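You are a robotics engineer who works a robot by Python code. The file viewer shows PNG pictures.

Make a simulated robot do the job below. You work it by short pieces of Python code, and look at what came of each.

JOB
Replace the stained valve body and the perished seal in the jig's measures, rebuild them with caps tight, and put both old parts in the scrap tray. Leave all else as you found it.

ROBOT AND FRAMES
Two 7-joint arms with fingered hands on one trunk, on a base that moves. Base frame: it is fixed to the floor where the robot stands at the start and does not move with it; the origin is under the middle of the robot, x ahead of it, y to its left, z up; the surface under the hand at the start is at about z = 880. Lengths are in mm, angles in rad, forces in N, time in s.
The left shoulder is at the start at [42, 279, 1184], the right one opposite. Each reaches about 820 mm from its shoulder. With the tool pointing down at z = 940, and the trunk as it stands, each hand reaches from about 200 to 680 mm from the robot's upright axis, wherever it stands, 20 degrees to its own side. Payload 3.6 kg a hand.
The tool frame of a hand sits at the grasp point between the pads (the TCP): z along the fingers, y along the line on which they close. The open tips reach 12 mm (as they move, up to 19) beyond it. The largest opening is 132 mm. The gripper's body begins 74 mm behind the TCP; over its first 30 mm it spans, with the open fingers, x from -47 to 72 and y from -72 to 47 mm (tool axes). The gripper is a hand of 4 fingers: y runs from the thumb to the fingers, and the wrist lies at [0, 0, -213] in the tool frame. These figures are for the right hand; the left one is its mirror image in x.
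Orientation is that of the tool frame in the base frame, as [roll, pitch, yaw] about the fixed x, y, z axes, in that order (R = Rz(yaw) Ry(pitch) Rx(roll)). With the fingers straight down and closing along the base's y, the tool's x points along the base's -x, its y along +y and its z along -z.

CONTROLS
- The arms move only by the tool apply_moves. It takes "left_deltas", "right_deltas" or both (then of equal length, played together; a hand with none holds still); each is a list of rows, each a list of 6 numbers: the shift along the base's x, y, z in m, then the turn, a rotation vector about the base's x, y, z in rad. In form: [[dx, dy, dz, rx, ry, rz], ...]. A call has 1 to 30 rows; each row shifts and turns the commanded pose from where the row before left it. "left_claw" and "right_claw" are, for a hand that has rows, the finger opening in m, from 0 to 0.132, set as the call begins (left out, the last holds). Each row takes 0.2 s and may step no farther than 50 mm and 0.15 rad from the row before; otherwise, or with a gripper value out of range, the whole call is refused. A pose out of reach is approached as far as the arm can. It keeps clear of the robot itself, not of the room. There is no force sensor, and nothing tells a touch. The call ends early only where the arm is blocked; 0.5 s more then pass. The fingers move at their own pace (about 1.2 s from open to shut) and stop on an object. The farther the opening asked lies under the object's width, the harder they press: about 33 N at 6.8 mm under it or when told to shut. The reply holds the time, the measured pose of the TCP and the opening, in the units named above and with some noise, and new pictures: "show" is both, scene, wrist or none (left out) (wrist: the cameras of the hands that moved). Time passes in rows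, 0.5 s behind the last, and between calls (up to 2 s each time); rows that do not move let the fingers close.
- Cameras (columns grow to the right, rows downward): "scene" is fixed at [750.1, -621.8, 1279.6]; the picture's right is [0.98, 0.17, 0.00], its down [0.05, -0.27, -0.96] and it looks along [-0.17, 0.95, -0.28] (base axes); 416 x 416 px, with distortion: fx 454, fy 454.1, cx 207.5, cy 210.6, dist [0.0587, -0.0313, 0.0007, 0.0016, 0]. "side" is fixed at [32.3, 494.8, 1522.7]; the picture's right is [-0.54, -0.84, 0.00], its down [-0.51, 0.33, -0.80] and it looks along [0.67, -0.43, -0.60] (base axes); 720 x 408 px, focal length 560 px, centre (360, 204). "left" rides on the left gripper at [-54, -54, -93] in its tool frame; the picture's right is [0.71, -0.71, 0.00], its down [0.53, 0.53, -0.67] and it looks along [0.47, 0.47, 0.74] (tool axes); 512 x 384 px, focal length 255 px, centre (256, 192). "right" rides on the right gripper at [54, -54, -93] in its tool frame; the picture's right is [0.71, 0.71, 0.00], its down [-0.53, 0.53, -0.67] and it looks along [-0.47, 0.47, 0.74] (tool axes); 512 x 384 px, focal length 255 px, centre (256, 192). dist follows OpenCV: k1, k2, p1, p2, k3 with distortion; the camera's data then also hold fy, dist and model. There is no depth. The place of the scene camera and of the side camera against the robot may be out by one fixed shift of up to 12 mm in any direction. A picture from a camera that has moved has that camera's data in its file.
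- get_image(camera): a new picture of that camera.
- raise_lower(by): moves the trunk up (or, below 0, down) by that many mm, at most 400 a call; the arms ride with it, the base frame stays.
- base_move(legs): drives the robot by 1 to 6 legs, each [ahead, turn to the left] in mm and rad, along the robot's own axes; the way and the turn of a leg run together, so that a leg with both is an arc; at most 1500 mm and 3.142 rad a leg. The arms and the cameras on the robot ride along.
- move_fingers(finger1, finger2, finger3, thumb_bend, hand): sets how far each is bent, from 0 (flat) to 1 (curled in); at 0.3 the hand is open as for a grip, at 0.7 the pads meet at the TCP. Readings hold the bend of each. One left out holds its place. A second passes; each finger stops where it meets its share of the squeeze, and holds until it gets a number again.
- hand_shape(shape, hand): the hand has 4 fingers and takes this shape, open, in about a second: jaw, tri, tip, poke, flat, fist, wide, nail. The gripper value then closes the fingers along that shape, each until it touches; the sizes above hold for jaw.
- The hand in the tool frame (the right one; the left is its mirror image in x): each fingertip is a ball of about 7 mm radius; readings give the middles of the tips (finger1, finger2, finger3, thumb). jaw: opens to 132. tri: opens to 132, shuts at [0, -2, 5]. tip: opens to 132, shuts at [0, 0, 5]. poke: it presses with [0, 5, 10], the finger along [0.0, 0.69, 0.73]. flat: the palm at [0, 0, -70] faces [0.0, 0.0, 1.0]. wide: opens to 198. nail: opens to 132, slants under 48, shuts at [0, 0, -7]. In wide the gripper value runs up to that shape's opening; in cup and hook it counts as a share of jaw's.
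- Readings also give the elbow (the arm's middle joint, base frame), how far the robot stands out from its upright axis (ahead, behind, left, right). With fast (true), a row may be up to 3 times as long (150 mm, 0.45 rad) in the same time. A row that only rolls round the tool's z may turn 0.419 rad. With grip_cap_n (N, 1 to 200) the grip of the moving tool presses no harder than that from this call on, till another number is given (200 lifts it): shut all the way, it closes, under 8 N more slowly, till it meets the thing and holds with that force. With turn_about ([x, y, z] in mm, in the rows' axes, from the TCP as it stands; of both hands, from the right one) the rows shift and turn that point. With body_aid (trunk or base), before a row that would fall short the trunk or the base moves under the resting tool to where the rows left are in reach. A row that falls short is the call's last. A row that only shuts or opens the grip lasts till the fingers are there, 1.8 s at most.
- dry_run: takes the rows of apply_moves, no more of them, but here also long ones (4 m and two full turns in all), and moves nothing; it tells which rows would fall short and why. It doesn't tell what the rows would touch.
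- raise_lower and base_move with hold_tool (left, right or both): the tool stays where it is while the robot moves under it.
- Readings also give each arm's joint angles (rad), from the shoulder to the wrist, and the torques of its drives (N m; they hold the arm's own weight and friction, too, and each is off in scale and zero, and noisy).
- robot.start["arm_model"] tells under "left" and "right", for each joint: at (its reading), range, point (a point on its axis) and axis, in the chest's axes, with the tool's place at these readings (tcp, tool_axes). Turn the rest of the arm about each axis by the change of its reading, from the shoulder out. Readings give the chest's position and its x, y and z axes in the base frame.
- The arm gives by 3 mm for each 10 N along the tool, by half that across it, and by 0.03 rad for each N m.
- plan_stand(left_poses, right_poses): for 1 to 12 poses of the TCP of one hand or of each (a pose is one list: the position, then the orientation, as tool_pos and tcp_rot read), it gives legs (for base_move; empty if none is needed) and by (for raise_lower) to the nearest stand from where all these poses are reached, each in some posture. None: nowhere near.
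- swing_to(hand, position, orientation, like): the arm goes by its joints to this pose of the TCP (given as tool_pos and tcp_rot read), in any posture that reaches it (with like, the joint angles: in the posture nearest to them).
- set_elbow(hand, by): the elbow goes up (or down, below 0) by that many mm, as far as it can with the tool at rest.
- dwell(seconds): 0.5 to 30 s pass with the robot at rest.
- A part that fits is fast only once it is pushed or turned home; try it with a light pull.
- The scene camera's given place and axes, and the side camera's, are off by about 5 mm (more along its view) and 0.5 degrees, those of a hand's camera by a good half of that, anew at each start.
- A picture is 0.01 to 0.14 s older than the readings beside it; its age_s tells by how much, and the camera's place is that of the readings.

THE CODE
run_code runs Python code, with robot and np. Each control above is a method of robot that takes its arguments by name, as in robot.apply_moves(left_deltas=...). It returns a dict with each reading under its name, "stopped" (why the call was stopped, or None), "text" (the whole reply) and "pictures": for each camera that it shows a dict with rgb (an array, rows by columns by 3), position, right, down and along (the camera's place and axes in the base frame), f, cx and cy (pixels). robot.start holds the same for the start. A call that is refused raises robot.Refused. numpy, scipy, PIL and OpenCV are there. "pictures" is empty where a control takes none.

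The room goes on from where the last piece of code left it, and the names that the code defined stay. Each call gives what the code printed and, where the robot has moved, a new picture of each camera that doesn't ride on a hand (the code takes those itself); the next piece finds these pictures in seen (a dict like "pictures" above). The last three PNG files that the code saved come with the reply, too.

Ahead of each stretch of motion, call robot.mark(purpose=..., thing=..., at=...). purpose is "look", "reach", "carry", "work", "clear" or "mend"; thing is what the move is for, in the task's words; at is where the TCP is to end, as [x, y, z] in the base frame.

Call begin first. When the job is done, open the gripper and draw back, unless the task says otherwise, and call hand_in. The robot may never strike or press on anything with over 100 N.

Request:
begin()

```text
The code runs in /workdir/runs/start0.
time: 0.0
left_tool_pos: [364.1, 432.4, 1163.0]
left_tcp_rot: [3.141, -0.001, 3.141]
left_opening: 132.0
left_shape: jaw
left_bend: [0.3, 0.3, 0.3, 0.3]
left_fingertips: [[-73.0, -0.2, 4.9], [0.0, 73.6, 5.0], [73.1, 0.5, 5.2], [-0.2, -73.1, 4.9]]
left_joint angles: [1.087, 1.585, -0.489, 1.861, -1.248, 2.011, -0.908]
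left_joint torques: [7.73, 6.56, 4.31, -1.24, 0.06, -0.03, -0.18]
left_elbow: [145.3, 568.9, 1247.1]
right_tool_pos: [415.4, -49.3, 1138.2]
right_tcp_rot: [-3.14, -0.004, 3.141]
right_opening: 132.0
right_shape: jaw
right_bend: [0.3, 0.3, 0.3, 0.3]
right_fingertips: [[71.3, 0.3, 4.9], [-0.4, 71.6, 5.1], [-72.5, 0.1, 4.3], [0.7, -72.5, 5.1]]
right_joint angles: [1.627, 0.506, -0.867, 1.587, 1.679, -1.983, -0.122]
right_joint torques: [13.49, 4.07, 4.98, 0.34, 0.02, -0.14, -0.07]
right_elbow: [355.6, -306.2, 1237.7]
trunk travel left (down, up): [-450.0, 226.0]
robot x, y, heading: [2.3, -4.2, -0.002]
stands out: [496.0, 250.0, 634.0, 372.0]
chest position: [5.7, 1.0, 1172.7]
chest axes: [[0.9998, 0.0, -0.0217], [0.0, 1.0, -0.0001], [0.0217, 0.0001, 0.9998]]
at 0 s; pictures: scene, side
```

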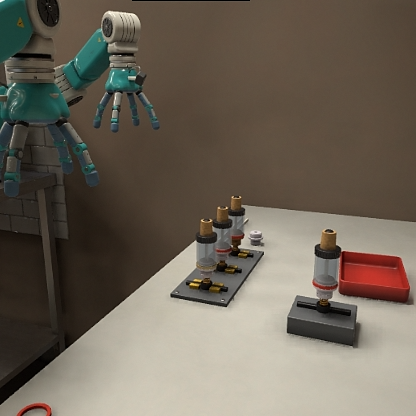

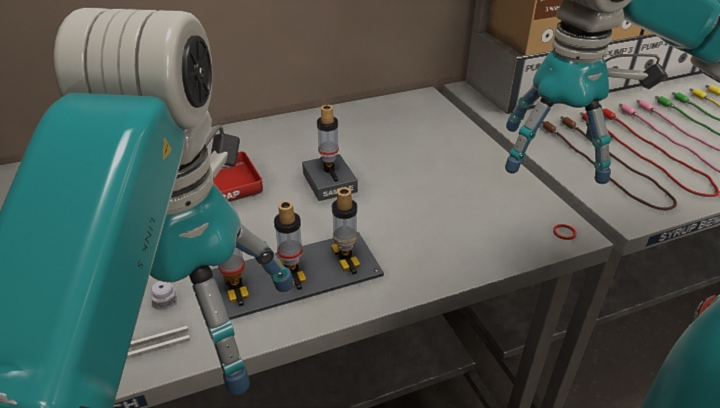

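```python
import cv2, json
from PIL import Image
def save(name, rgb, s=1, box=None):
    im = Image.fromarray(np.asarray(rgb).astype(np.uint8))
    if box is not None: im = im.crop(box)
    if s!=1: im = im.resize((int(im.width*s), int(im.height*s)), Image.LANCZOS)
    im.save(name)
print(robot.start.keys())
P={}
for c in ['scene','side','left','right']:
    r=robot.get_image(camera=c)
    P[c]=r['pictures'][c]
    print(c,{k:v for k,v in P[c].items() if k!='rgb'})
save('a.png',P['scene']['rgb'],4,(150,170,416,370))
save('b.png',P['left']['rgb'],2)
save('c.png',P['right']['rgb'],2)
print(robot.start['arm_model'])
```

```text
dict_keys(['stopped', 'text', 'time', 'left_tool_pos', 'left_tcp_rot', 'left_opening', 'left_shape', 'left_bend', 'left_fingertips', 'left_joint angles', 'left_joint torques', 'left_elbow', 'right_tool_pos', 'right_tcp_rot', 'right_opening', 'right_shape', 'right_bend', 'right_fingertips', 'right_joint angles', 'right_joint torques', 'right_elbow', 'trunk travel left (down, up)', 'robot x, y, heading', 'stands out', 'chest position', 'chest axes', 'pictures', 'arm_model'])
scene {'position': array([ 750.1, -621.8, 1279.6]), 'right': array([0.9848, 0.1734, 0.    ]), 'down': array([ 0.0483, -0.2744, -0.9604]), 'along': array([-0.1666,  0.9459, -0.2786]), 'f': 454.0, 'cx': 207.5, 'cy': 210.6, 'fy': 454.1, 'dist': array([ 0.0587, -0.0313,  0.0007,  0.0016,  0.    ]), 'model': 'radial', 'age_s': 0.051}
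side {'position': array([  32.3,  494.8, 1522.7]), 'right': array([-0.5389, -0.8424,  0.    ]), 'down': array([-0.5094,  0.3259, -0.7965]), 'along': array([ 0.6709, -0.4292, -0.6047]), 'f': 560.5, 'cx': 360.0, 'cy': 204.0, 'age_s': 0.026}
left {'position': array([ 419.8,  378.9, 1255. ]), 'right': array([-0.7073, -0.7069,  0.0012]), 'down': array([-0.5242,  0.5257,  0.67  ]), 'along': array([-0.4743,  0.4732, -0.7425]), 'f': 255.3, 'cx': 256.0, 'cy': 192.0, 'age_s': 0.03}
right {'position': array([ 362.8, -103. , 1230.1]), 'right': array([-0.7061,  0.7081,  0.0016]), 'down': array([0.528 , 0.525 , 0.6675]), 'along': array([ 0.4717,  0.4722, -0.7446]), 'f': 255.3, 'cx': 256.0, 'cy': 192.0, 'age_s': 0.033}
{'left': {'at': [1.08734, 1.58493, -0.48834, 1.86122, -1.24774, 2.01132, -0.90775], 'range': [[-1.15192, 2.96706], [-0.40143, 2.56563], [-2.56563, 2.56563], [0.03491, 2.51327], [-2.86234, 2.86234], [-2.00713, 2.00713], [-3.00197, 3.00197]], 'point': [[19.0, 214.5, 1.5], [36.8, 279.4, 11.8], [60.1, 368.8, 26.6], [138.2, 568.8, 76.1], [216.7, 541.7, 125.5], [354.5, 432.7, 212.0], [355.7, 432.7, 157.1]], 'axis': [[0.0002, -0.9553, -0.2956], [0.4642, -0.2617, 0.8462], [-0.2495, -0.9553, -0.1586], [0.5327, 0.0014, -0.8463], [-0.7034, 0.5568, -0.4419], [0.6154, 0.7881, 0.0134], [-0.0218, 0.0, 0.9998]], 'slides': [False, False, False, False, False, False, False], 'tcp': [359.1, 432.7, -0.8], 'tool_axes': [[-0.9998, 0.0, -0.0218], [0.0, 1.0, 0.0], [0.0218, 0.0, -0.9998]]}, 'right': {'at': [1.62595, 0.50545, -0.86795, 1.58668, 1.67831, -1.98252, -0.12252], 'range': [[-1.15192, 2.96706], [-0.40143, 2.56563], [-2.56563, 2.56563], [0.03491, 2.51327], [-2.86234, 2.86234], [-2.00713, 2.00713], [-3.00197, 3.00197]], 'point': [[19.0, -214.6, 1.5], [39.0, -276.4, 21.8], [130.5, -293.2, 32.3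], [347.5, -305.8, 68.7], [385.6, -226.7, 109.2], [405.9, -48.6, 188.0], [407.1, -48.6, 133.0]], 'axis': [[-0.0002, -0.9554, 0.2955], [0.0559, -0.295, -0.9539], [0.9774, -0.1789, 0.1126], [-0.1745, -0.3816, 0.9077], [0.1039, 0.9096, 0.4023], [0.9922, -0.1226, 0.021], [0.0211, -0.0001, -0.9998]], 'slides': [False, False, False, False, False, False, False], 'tcp': [410.4, -48.6, -24.8], 'tool_axes': [[-0.9998, 0.0004, -0.0211], [0.0004, 1.0, -0.0001], [0.0211, -0.0001, -0.9998]]}}
at 0 s; pictures: a.png, b.png, c.png
```

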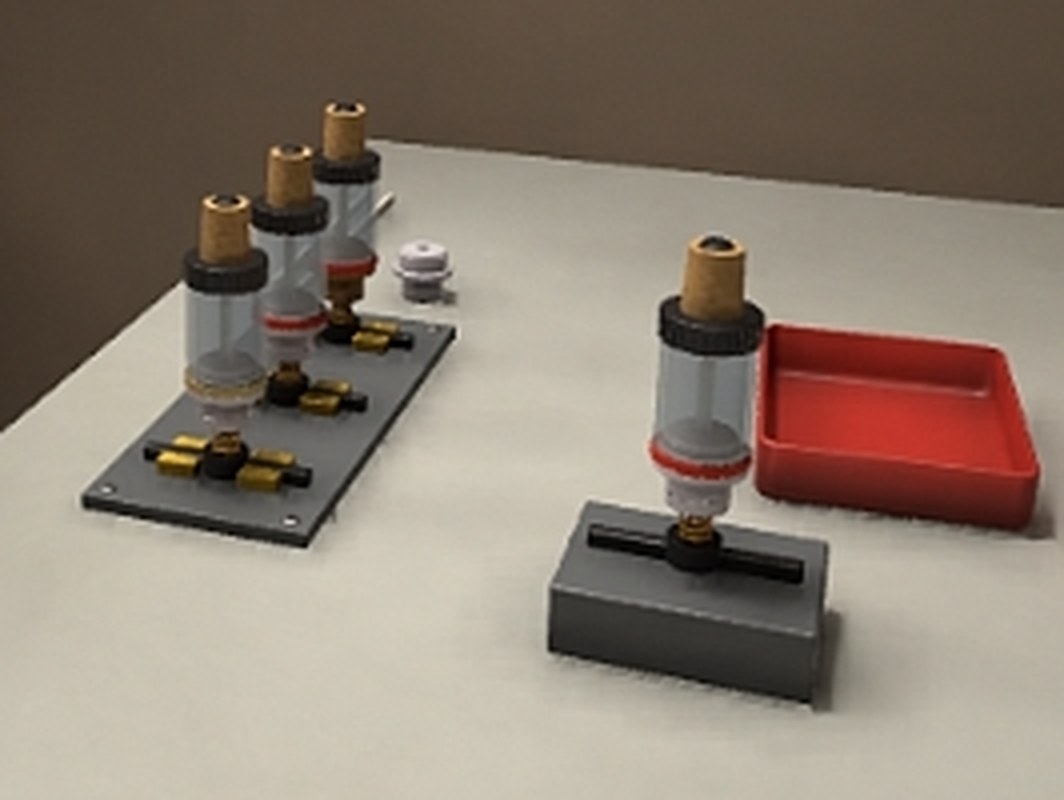

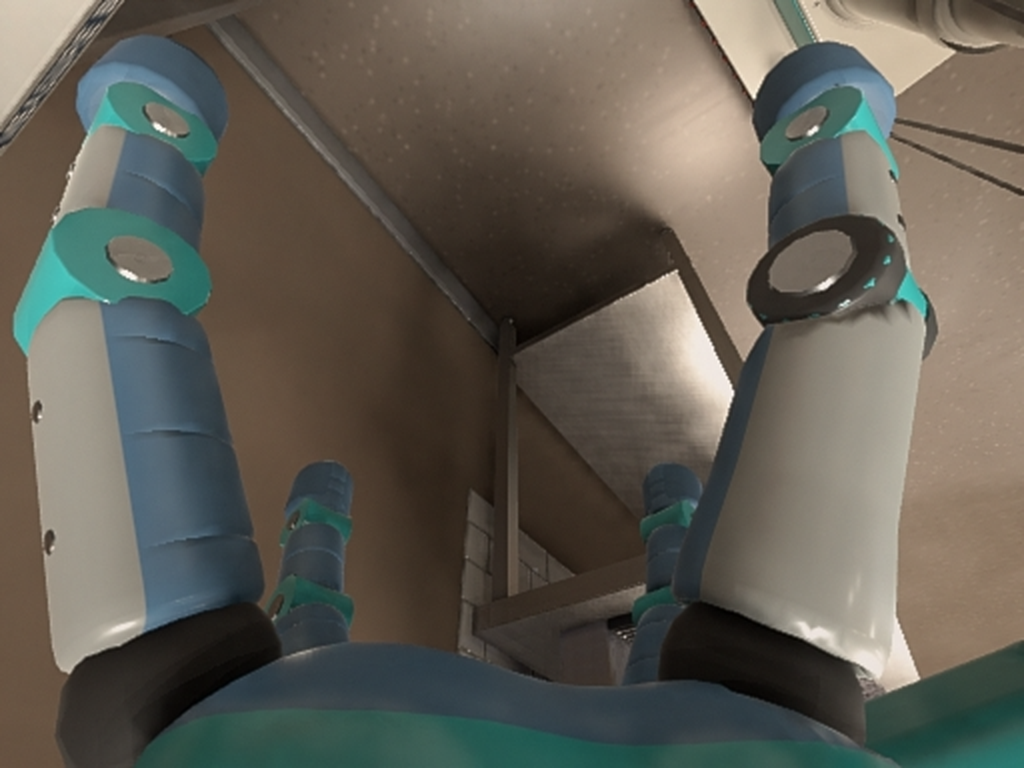

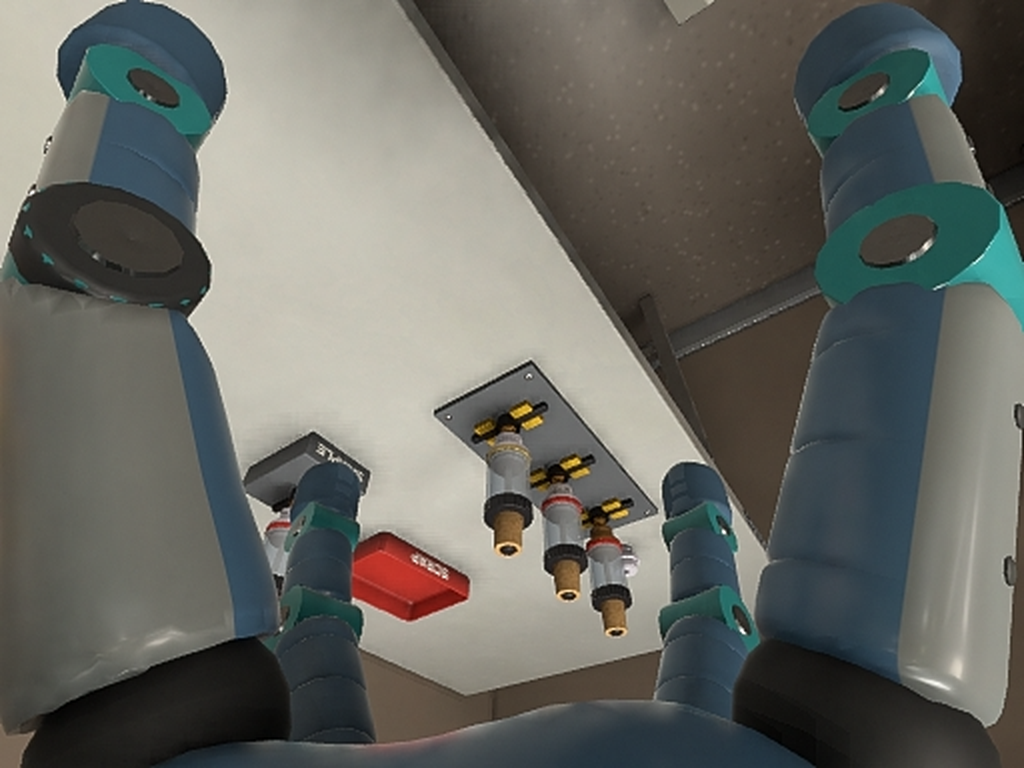

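```python
def multi(c,n=12):
    ims=[robot.get_image(camera=c)['pictures'][c] for _ in range(n)]
    p=dict(ims[-1]); p['rgb']=np.mean([i['rgb'].astype(float) for i in ims],0).clip(0,255).astype(np.uint8)
    for k in ['position','right','down','along']:
        p[k]=np.mean([i[k] for i in ims],0)
    return p
for c in ['scene','side','right']: P[c]=multi(c)
save('a.png',P['scene']['rgb'],9,(165,185,275,310))
save('b.png',P['side']['rgb'],4,(110,90,400,370))
save('c.png',P['right']['rgb'],8,(210,170,340,330))
```

```text
at 0 s; pictures: a.png, b.png, c.png
```

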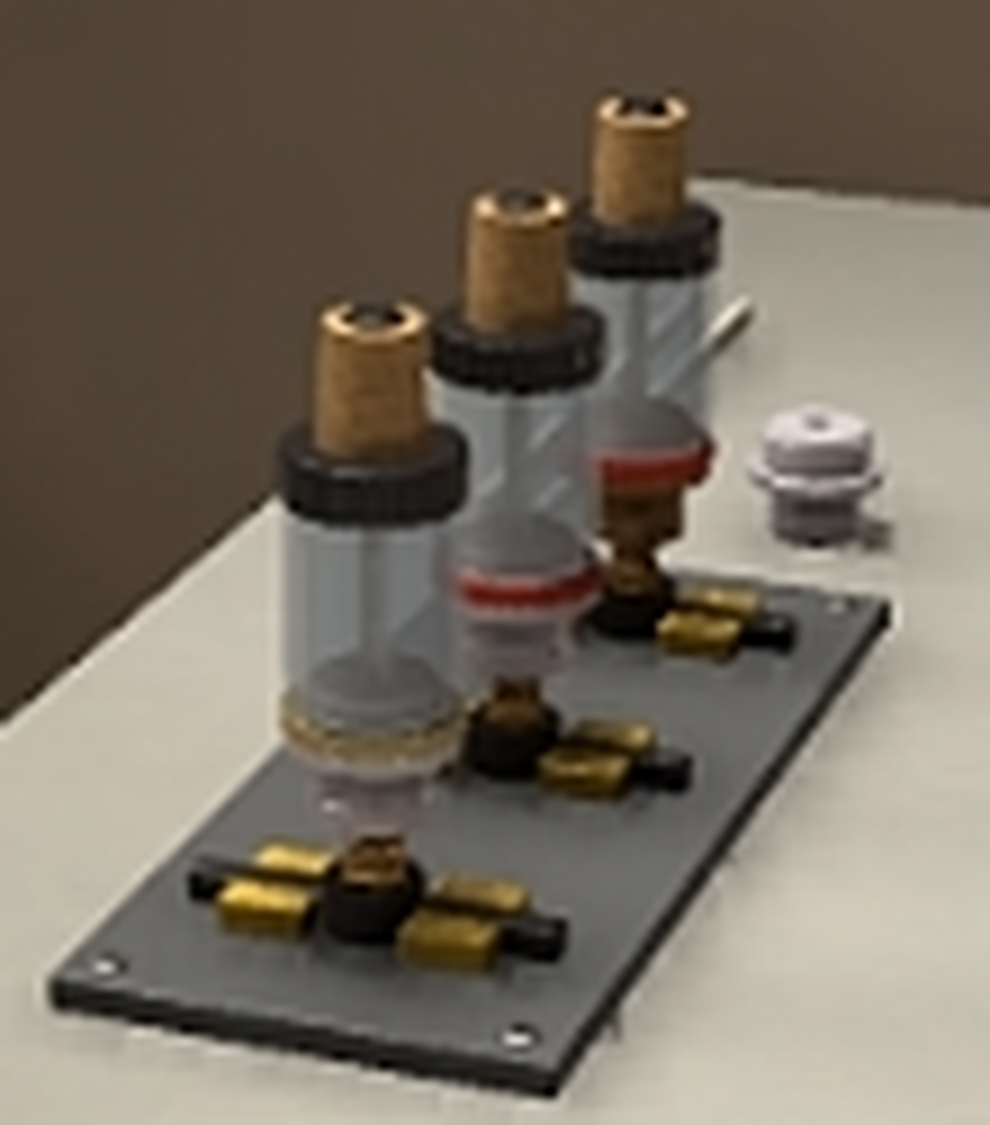

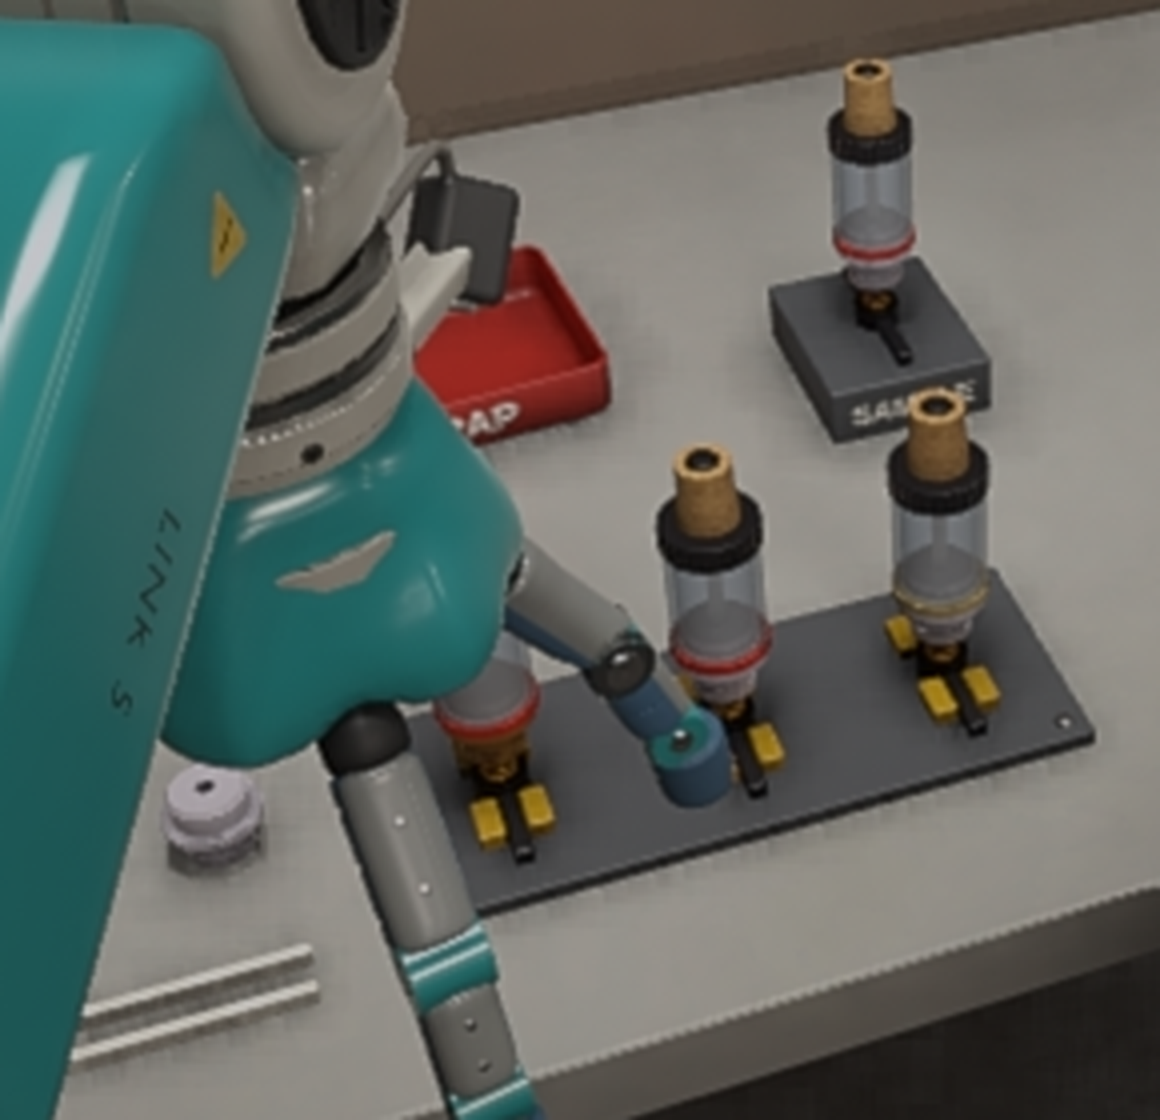

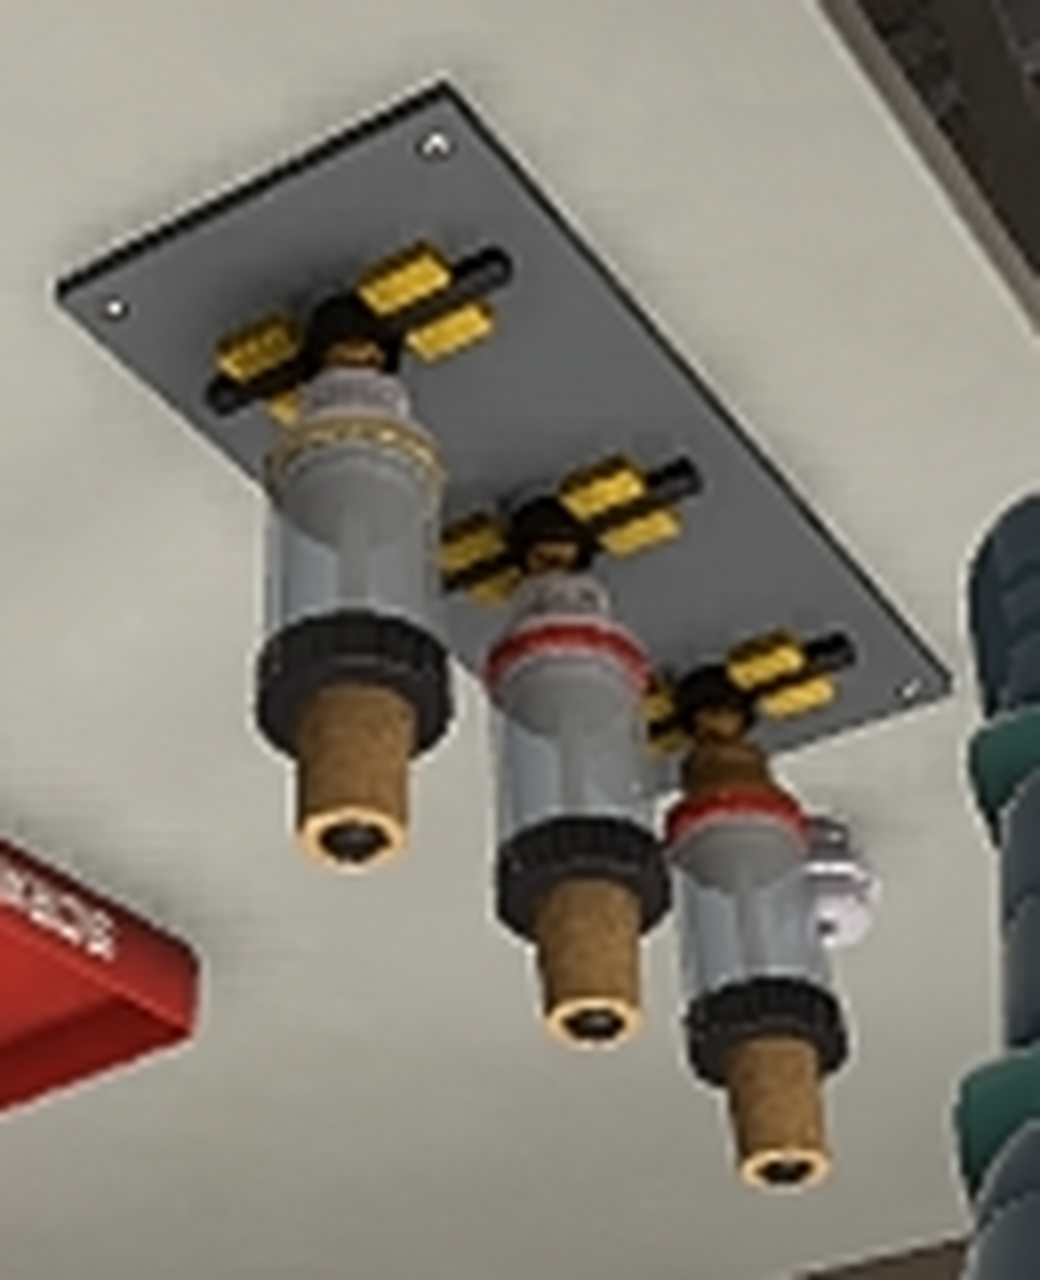

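```python
save('a.png',P['scene']['rgb'],9,(275,215,375,355))
save('b.png',P['side']['rgb'],2)
save('c.png',P['scene']['rgb'],2.5)
```

```text
at 0 s; pictures: a.png, b.png, c.png
```

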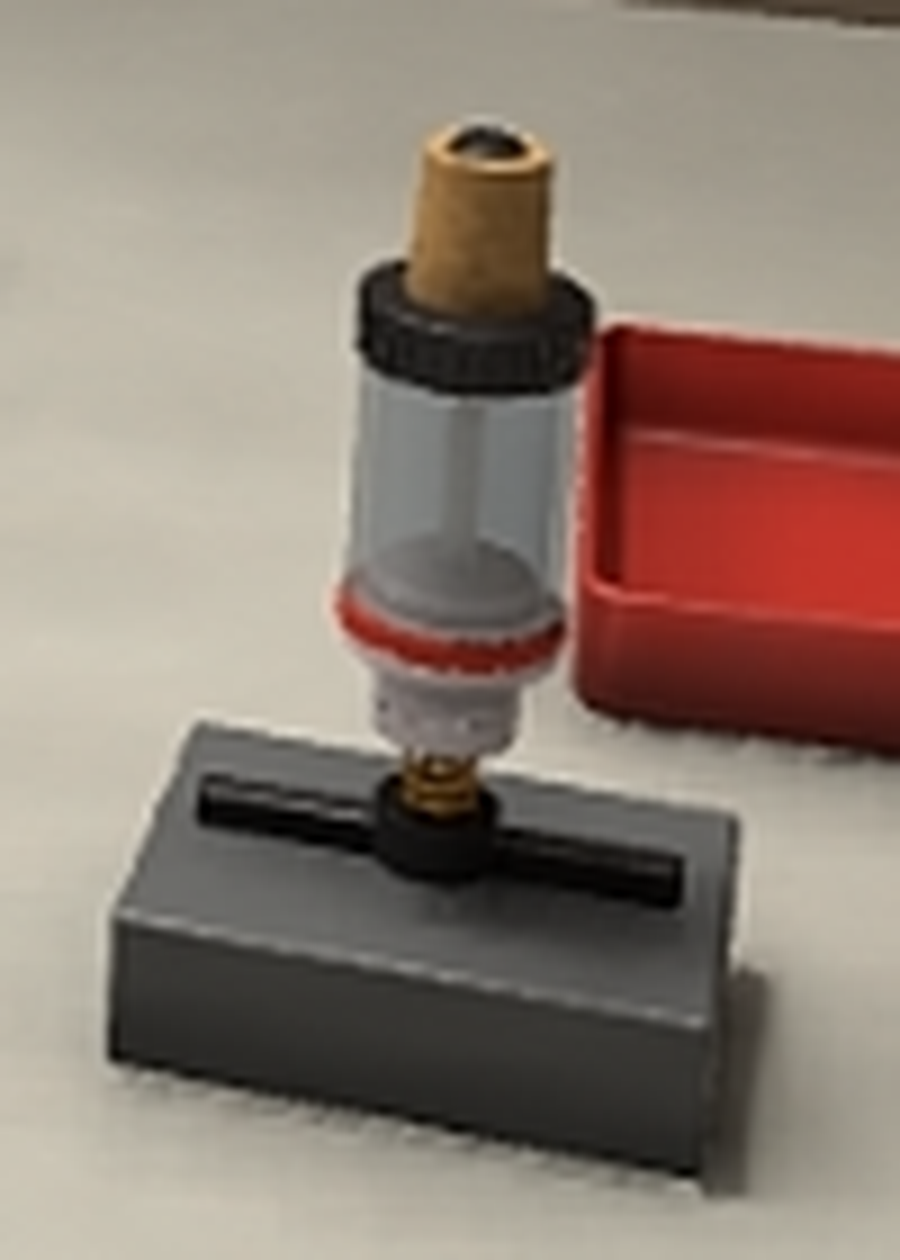

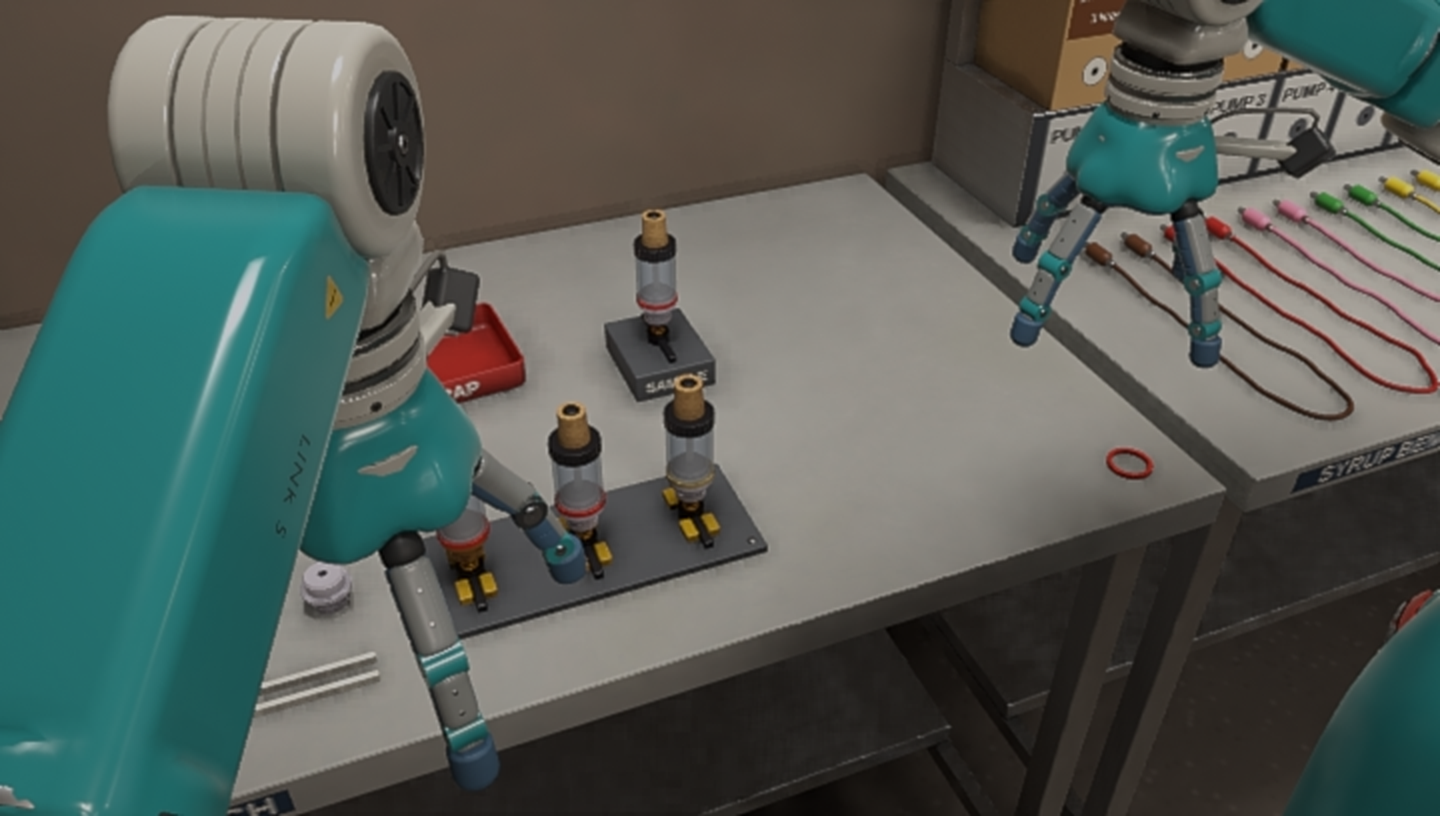

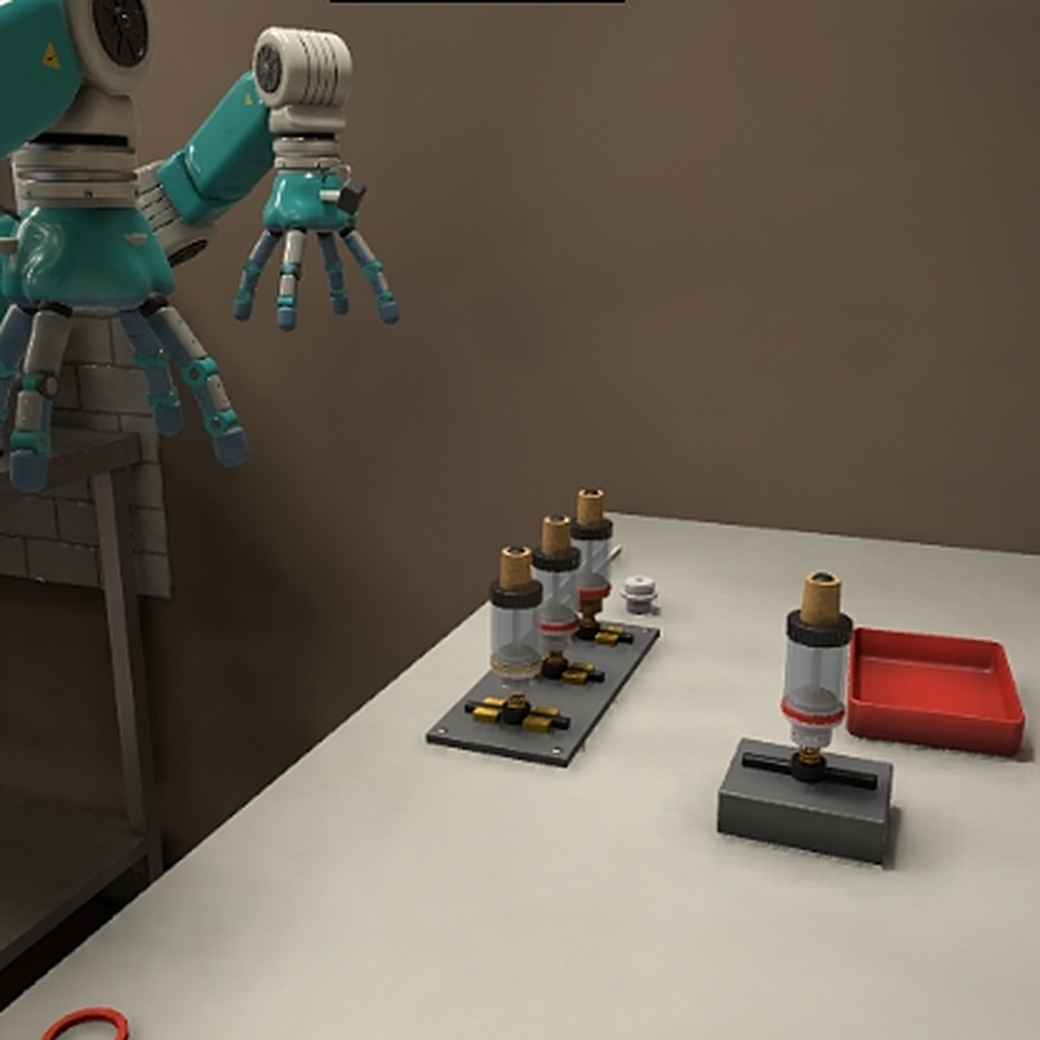

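```python
from scipy.spatial.transform import Rotation as Rot
from scipy.optimize import least_squares
def ray(p,u,v):
    if 'dist' in p:
        K=np.array([[p['f'],0,p['cx']],[0,p['fy'],p['cy']],[0,0,1.]])
        x,y=cv2.undistortPoints(np.array([[[u-.5,v-.5]]],float),K,np.array(p['dist']))[0,0]
    else: x,y=(u-p['cx'])/p['f'],(v-p['cy'])/p['f']
    d=x*np.array(p['right'])+y*np.array(p['down'])+np.array(p['along'])
    return np.array(p['position'],float),d/np.linalg.norm(d)
def proj(p,X):
    X=np.atleast_2d(np.array(X,float))-p['position']
    c=np.stack([X@p['right'],X@p['down'],X@p['along']],1)
    x,y=c[:,0]/c[:,2],c[:,1]/c[:,2]
    if 'dist' in p:
        k1,k2,p1,p2,k3=p['dist'];r2=x*x+y*y;g=1+k1*r2+k2*r2*r2
        x,y=x*g+2*p1*x*y+p2*(r2+2*x*x),y*g+p1*(r2+2*y*y)+2*p2*x*y
        return np.stack([x*p['f']+p['cx']+.5,y*p['fy']+p['cy']+.5],1)
    return np.stack([x*p['f']+p['cx'],y*p['f']+p['cy']],1)
def onz(p,u,v,z):
    o,d=ray(p,u,v);return o+d*(z-o[2])/d[2]
def tri(obs):
    A=np.zeros((3,3));b=np.zeros(3);R=[ray(*o) for o in obs]
    for o,d in R:
        M=np.eye(3)-np.outer(d,d);A+=M;b+=M@o
    X=np.linalg.solve(A,b)
    return X.round(1),[round(float(np.linalg.norm(np.cross(X-o,d))),1) for o,d in R]
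P0=dict(P)
sc=lambda x,y:(P0['scene'],165+x/9,185+y/9)
sd=lambda x,y:(P0['side'],110+x/4,90+y/4)
rt=lambda x,y:(P0['right'],210+x/8,170+y/8)
print('A',tri([sc(374,318),sd(937,405),rt(352,838)]))
print('B',tri([sc(520,205),sd(702,461),rt(594,1020)]))
print('C',tri([sc(642,108),rt(784,1168)]))
print('S',tri([(P0['scene'],275+488/9,215+148/9),sd(867,69)]))
print('screw',tri([sc(105,965),sd(1064,721),rt(435,145)]))
print('screw2',tri([sc(518,1037),rt(115,306)]))
print('corner',tri([sc(52,985),sd(1095,735),rt(445,95)]))
print('valve',tri([sc(818,423),sd(205,787),rt(828,925)]))
print('ring',tri([(P0['scene'],86/2.5,1030/2.5),(P0['side'],1130/2,463/2)]))
print('barA',tri([sc(198,868),sd(975,722),rt(500,268)]))
for n,(u,v) in dict(t1=(1222,490),t2=(866,174),t3=(500,710),rod1=(376,657),rod2=(379,675)).items(): print(n,onz(P0['side'],u/2,v/2,880))
for n,(u,v) in dict(t1=(850,703),t2=(1022,722),t3=(1000,643),t4=(855,629)).items(): print(n,onz(P0['scene'],u/2.5,v/2.5,910))
```

```text
A (array([ 613.7,  146.7, 1031.2]), [4.8, 3.6, 6.3])
B (array([ 630.5,  236.2, 1030.6]), [4.9, 3.3, 6.5])
C (array([ 644.9,  317.1, 1032.8]), [4.9, 4.9])
S (array([ 818.5,   61.2, 1056.7]), [1.3, 1.3])
screw (array([561.5, 120.3, 897.4]), [4.7, 4.8, 7.4])
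screw2 (array([646.4,  97.3, 901. ]), [5.1, 5.1])
corner (array([551.3, 113. , 895.1]), [5.0, 4.1, 7.3])
valve (array([684.9, 424. , 919.7]), [5.1, 3.7, 7.7])
ring (array([ 467.4, -205.1,  898.2]), [0.3, 0.3])
barA (array([573.7, 154.2, 903.9]), [5.2, 5.2, 8.2])
t1 [ 412.61991209 -263.87985224  880.        ]
t2 [1068.75206497 -394.91285617  880.        ]
t3 [533.91179226 356.67206546 880.        ]
rod1 [626.89835038 413.96822383 880.        ]
rod2 [609.54151616 417.67932271 880.        ]
t1 [858.57924109 206.28804809 910.        ]
t2 [977.5544712  196.13685463 910.        ]
t3 [996.37415254 355.06749315 910.        ]
t4 [878.54643501 366.52261648 910.        ]
at 0 s; pictures: none, as the robot has not moved
```

```python
for z in (0,100,200,300):
    print(z,'left',[onz(P0['left'],u/2,v/2,z).round() for u,v in [(755,108),(690,0),(955,50),(890,95)]], 'right',onz(P0['right'],682/2,24/2,z).round())
pi=np.pi
print(robot.plan_stand(left_poses=[[645,317,1000,pi,0,pi],[645,317,1100,pi,0,pi],[685,424,900,pi,0,pi],[900,280,920,pi,0,pi],[614,147,940,pi,0,pi]],right_poses=[[467,-205,890,pi,0,pi],[614,147,940,pi,0,pi],[614,147,1100,pi,0,pi]])['text'])
print(robot.plan_stand(left_poses=[[645,317,1000,pi,0,pi],[645,317,1100,pi,0,pi],[685,424,900,pi,0,pi],[614,147,940,pi,0,pi]],right_poses=[[467,-205,890,pi,0,pi],[614,147,940,pi,0,pi],[614,147,1100,pi,0,pi]])['text'])
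P0['left']=multi('left')
save('a.png',P0['left']['rgb'],5,(300,0,512,150))
save('b.png',P0['scene']['rgb'],5,(0,70,180,210))
save('c.png',P0['side']['rgb'],4,(480,60,720,260))
```

```text
0 left [array([-180.,  211.,    0.]), array([ 91., 209.,   0.]), array([-373., -136.,    0.]), array([-365.,  -10.,    0.])] right [225. 239.   0.]
100 left [array([-132.,  225.,  100.]), array([117., 223., 100.]), array([-310.,  -95.,  100.]), array([-303.,   21.,  100.])] right [237. 211. 100.]
200 left [array([-84., 238., 200.]), array([143., 236., 200.]), array([-246.,  -54.,  200.]), array([-240.,   52.,  200.])] right [248. 183. 200.]
300 left [array([-37., 251., 300.]), array([169., 250., 300.]), array([-183.,  -13.,  300.]), array([-178.,   83.,  300.])] right [259. 156. 300.]
legs: [[0.0, 0.464], [335.4, 0.0], [0.0, -0.726]]
by: 0.0
legs: [[0.0, 0.588], [270.4, 0.0], [0.0, -0.588]]
by: 100.0
at 0 s; pictures: scene, side, a.png, b.png, c.png
```

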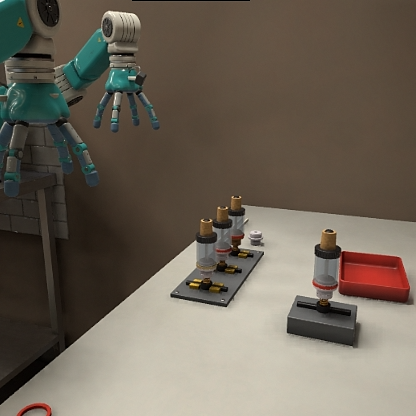

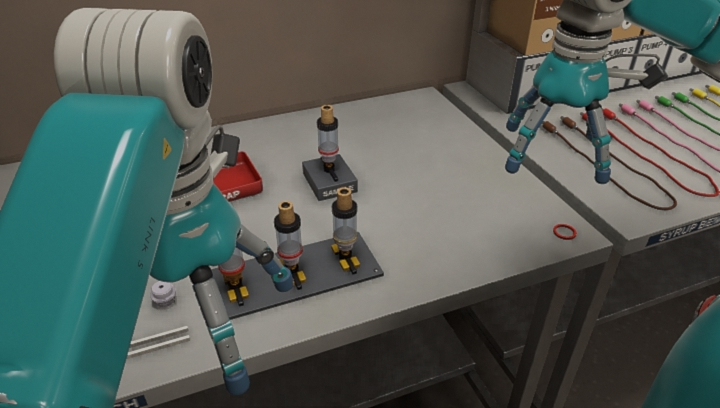

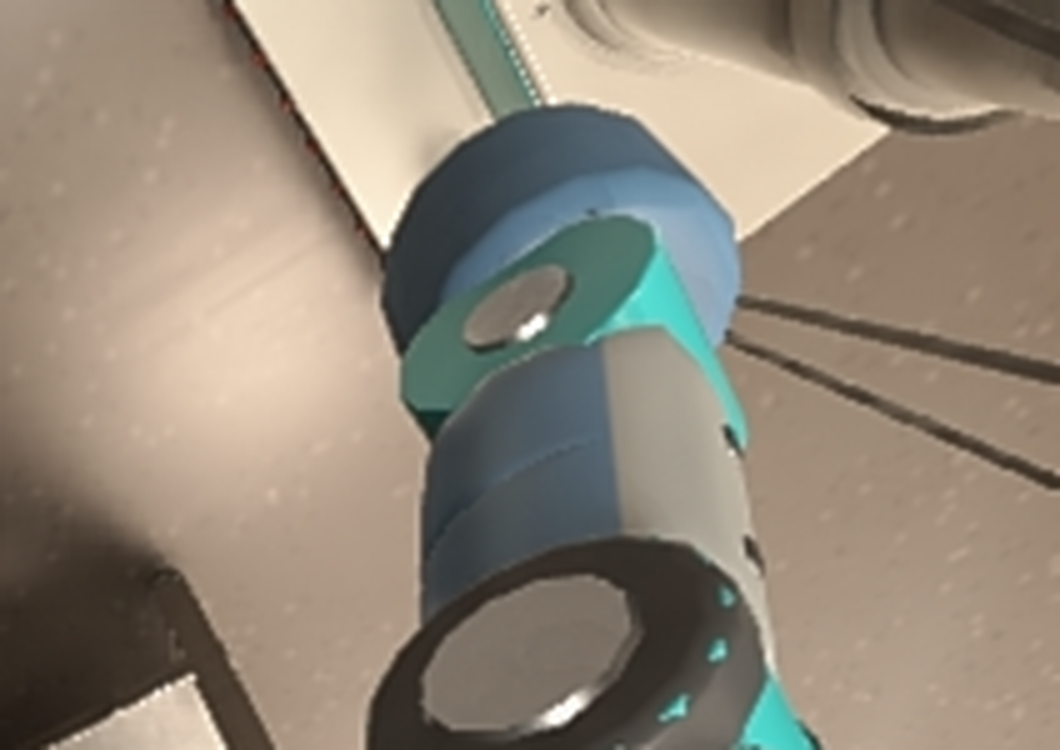

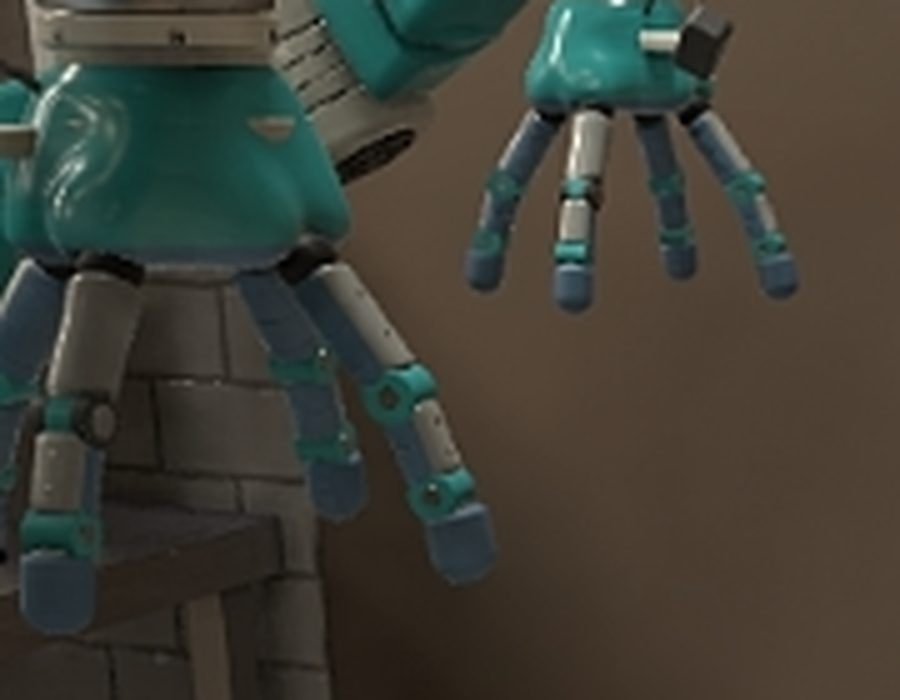

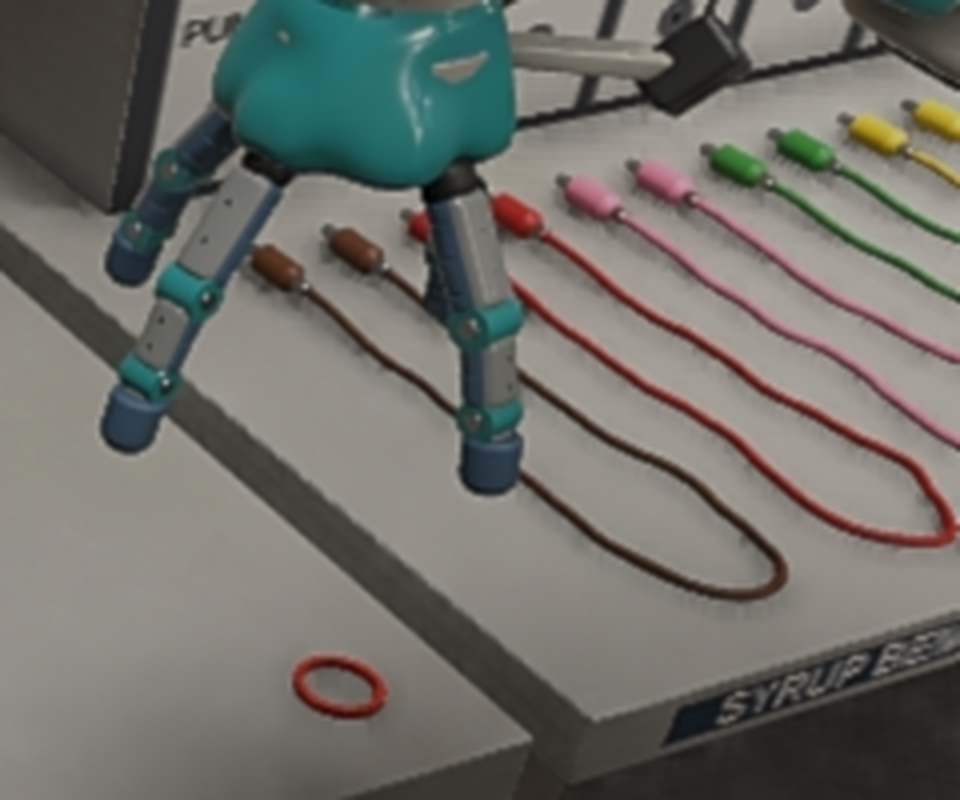

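```python
S0=robot.start
def RT(r,h): return Rot.from_euler('xyz',r[h+'_tcp_rot']).as_matrix(), np.array(r[h+'_tool_pos'],float)
def tipsW(r,h):
    R,t=RT(r,h); return np.array(r[h+'_fingertips'])@R.T+t
TL,TR=tipsW(S0,'left'),tipsW(S0,'right')
def adj(p,d):
    q=dict(p); R=Rot.from_rotvec(d[3:6]).as_matrix()
    q['position']=p['position']+d[:3]
    for k in ['right','down','along']: q[k]=R@p[k]
    return q
s5=lambda x,y:(x/5,70+y/5); d4=lambda x,y:(480+x/4,60+y/4)
known=[('scene',TL[2],s5(485,273)),('scene',TL[3],s5(573,293)),('scene',TL[1],s5(680,262)),('scene',TL[0],s5(779,280)),
('scene',TR[3],s5(57,603)),('scene',TR[1],s5(337,493)),('scene',TR[2],s5(463,555)),
('side',TR[1],d4(129,428)),('side',TR[0],d4(490,470)),('side',TR[2],d4(128,264)),('side',TL[2],(475/2,765/2)),('side',TL[3],(110+694/4,90+775/4))]
for c,X,uv in known: print(c,proj(P0[c],X).round(1),np.round(uv,1))
pts=dict(A=[sc(374,318),sd(937,405),rt(352,838)],B=[sc(520,205),sd(702,461),rt(594,1020)],C=[sc(642,108),rt(784,1168)],
S=[(P0['scene'],275+488/9,215+148/9),sd(867,69)],s1=[sc(105,965),sd(1064,721),rt(435,145)],s2=[sc(518,1037),rt(115,306)],
c1=[sc(52,985),sd(1095,735),rt(445,95)],V=[sc(818,423),sd(205,787),rt(828,925)],ring=[(P0['scene'],86/2.5,1030/2.5),(P0['side'],480+340/4,60+686/4)],
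bar=[sc(198,868),sd(975,722),rt(500,268)],c2=[sc(555,1077),rt(58,295)])
names=list(pts); cams=['scene','side','right']
def cn(p): return [c for c in cams if P0[c] is p][0]
def res(x):
    Q={c:adj(P0[c],x[6*i:6*i+6]) for i,c in enumerate(cams)}
    r=[]
    for i,c in enumerate(cams):
        s=(7,.009) if c!='right' else (2.5,.005)
        r+=list(x[6*i:6*i+3]/s[0])+list(x[6*i+3:6*i+6]/s[1])
    for c,X,uv in known: r+=list((proj(Q[c],X)[0]-uv)/1.0)
    for j,n in enumerate(names):
        for p,u,v in pts[n]: r+=list((proj(Q[cn(p)],x[18+3*j:21+3*j])[0]-(u,v))/.5)
    return np.array(r)
x0=np.r_[np.zeros(18),np.concatenate([tri(pts[n])[0] for n in names])]
o=least_squares(res,x0,x_scale='jac');print(o.cost,o.x[:18].reshape(3,6).round(4))
for j,n in enumerate(names):print(n,o.x[18+3*j:21+3*j].round(1))
CAL={c:o.x[6*i:6*i+6] for i,c in enumerate(cams)}
```

```text
scene [[ 97.3 131. ]] [ 97.  124.6]
scene [[114.9 135.2]] [114.6 128.6]
scene [[135.9 128.5]] [136.  122.4]
scene [[155.3 132.3]] [155.8 126. ]
scene [[ 12.3 200.9]] [ 11.4 190.6]
scene [[ 67.5 177.5]] [ 67.4 168.6]
scene [[ 92.4 189.6]] [ 92.6 181. ]
side [[514.2 172.6]] [512.2 167. ]
side [[599.8 182.4]] [602.5 177.5]
side [[514. 132.]] [512. 126.]
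side [[243.7 388.7]] [237.5 382.5]
side [[287.6 290.3]] [283.5 283.8]
15.175492826390968 [[ 2.7825e+00 -6.1997e+00 -6.2445e+00 -5.5000e-03 -5.3000e-03  1.0000e-03]
 [ 9.0820e-01 -3.6231e+00 -8.0097e+00 -8.0000e-04  4.8000e-03  1.9000e-03]
 [ 1.4034e+00  3.9344e+00 -3.2048e+00 -1.2000e-03 -1.2000e-03  8.0000e-04]]
A [ 614.4  146.9 1022.4]
B [ 631.   236.  1021.8]
C [ 648.   324.3 1022.3]
S [ 821.5   57.5 1044.7]
s1 [563.1 120.4 886.9]
s2 [651.4 103.  887.5]
c1 [552.8 113.1 884.6]
V [686.  423.4 909.8]
ring [ 469.4 -211.2  885.6]
bar [575.3 154.3 893.7]
c2 [660.2  92.6 885. ]
at 0 s; pictures: none, as the robot has not moved
```

```python
from PIL import ImageDraw
def cal(c,p): return adj(p,CAL[c])
def overlay(name,p,box,s,circs=(),pts=(),ret=False):
    im=Image.fromarray(np.asarray(p['rgb']).astype(np.uint8)).crop(box); im=im.resize((int(im.width*s),int(im.height*s)),Image.BICUBIC)
    d=ImageDraw.Draw(im); th=np.linspace(0,2*pi,61)
    for c in circs:
        x,y,z,r=c[:4]; col=c[4] if len(c)>4 else (0,255,0)
        uv=(proj(p,np.c_[x+r*np.cos(th),y+r*np.sin(th),z+0*th])-box[:2])*s
        for k in range(0,60,2): d.line([tuple(uv[k]),tuple(uv[k+1])],fill=col,width=1)
    for X in pts:
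        u,v=(proj(p,X)[0]-box[:2])*s; d.line([(u-5,v),(u+5,v)],fill=(255,0,255));d.line([(u,v-5),(u,v+5)],fill=(255,0,255))
    if ret: return im
    im.save(name)
A=np.array([614.4,146.9]);B=np.array([631,236.]);C=np.array([648,324.3])
prof=[(1022,10),(996,11.5),(996,19.5),(985,19.5),(941,18),(936,20),(930,12),(920,12),(912,9),(898,9)]
cs=[(*A,z,r) for z,r in prof]+[(*C,z,r) for z,r in prof]
overlay('a.png',cal('scene',P0['scene']),(180,190,270,300),11,cs)
overlay('b.png',cal('side',P0['side']),(310,180,380,280),11,cs[:10])
overlay('c.png',cal('right',P0['right']),(230,195,330,325),9,cs)
```

```text
at 0 s; pictures: a.png, b.png, c.png
```

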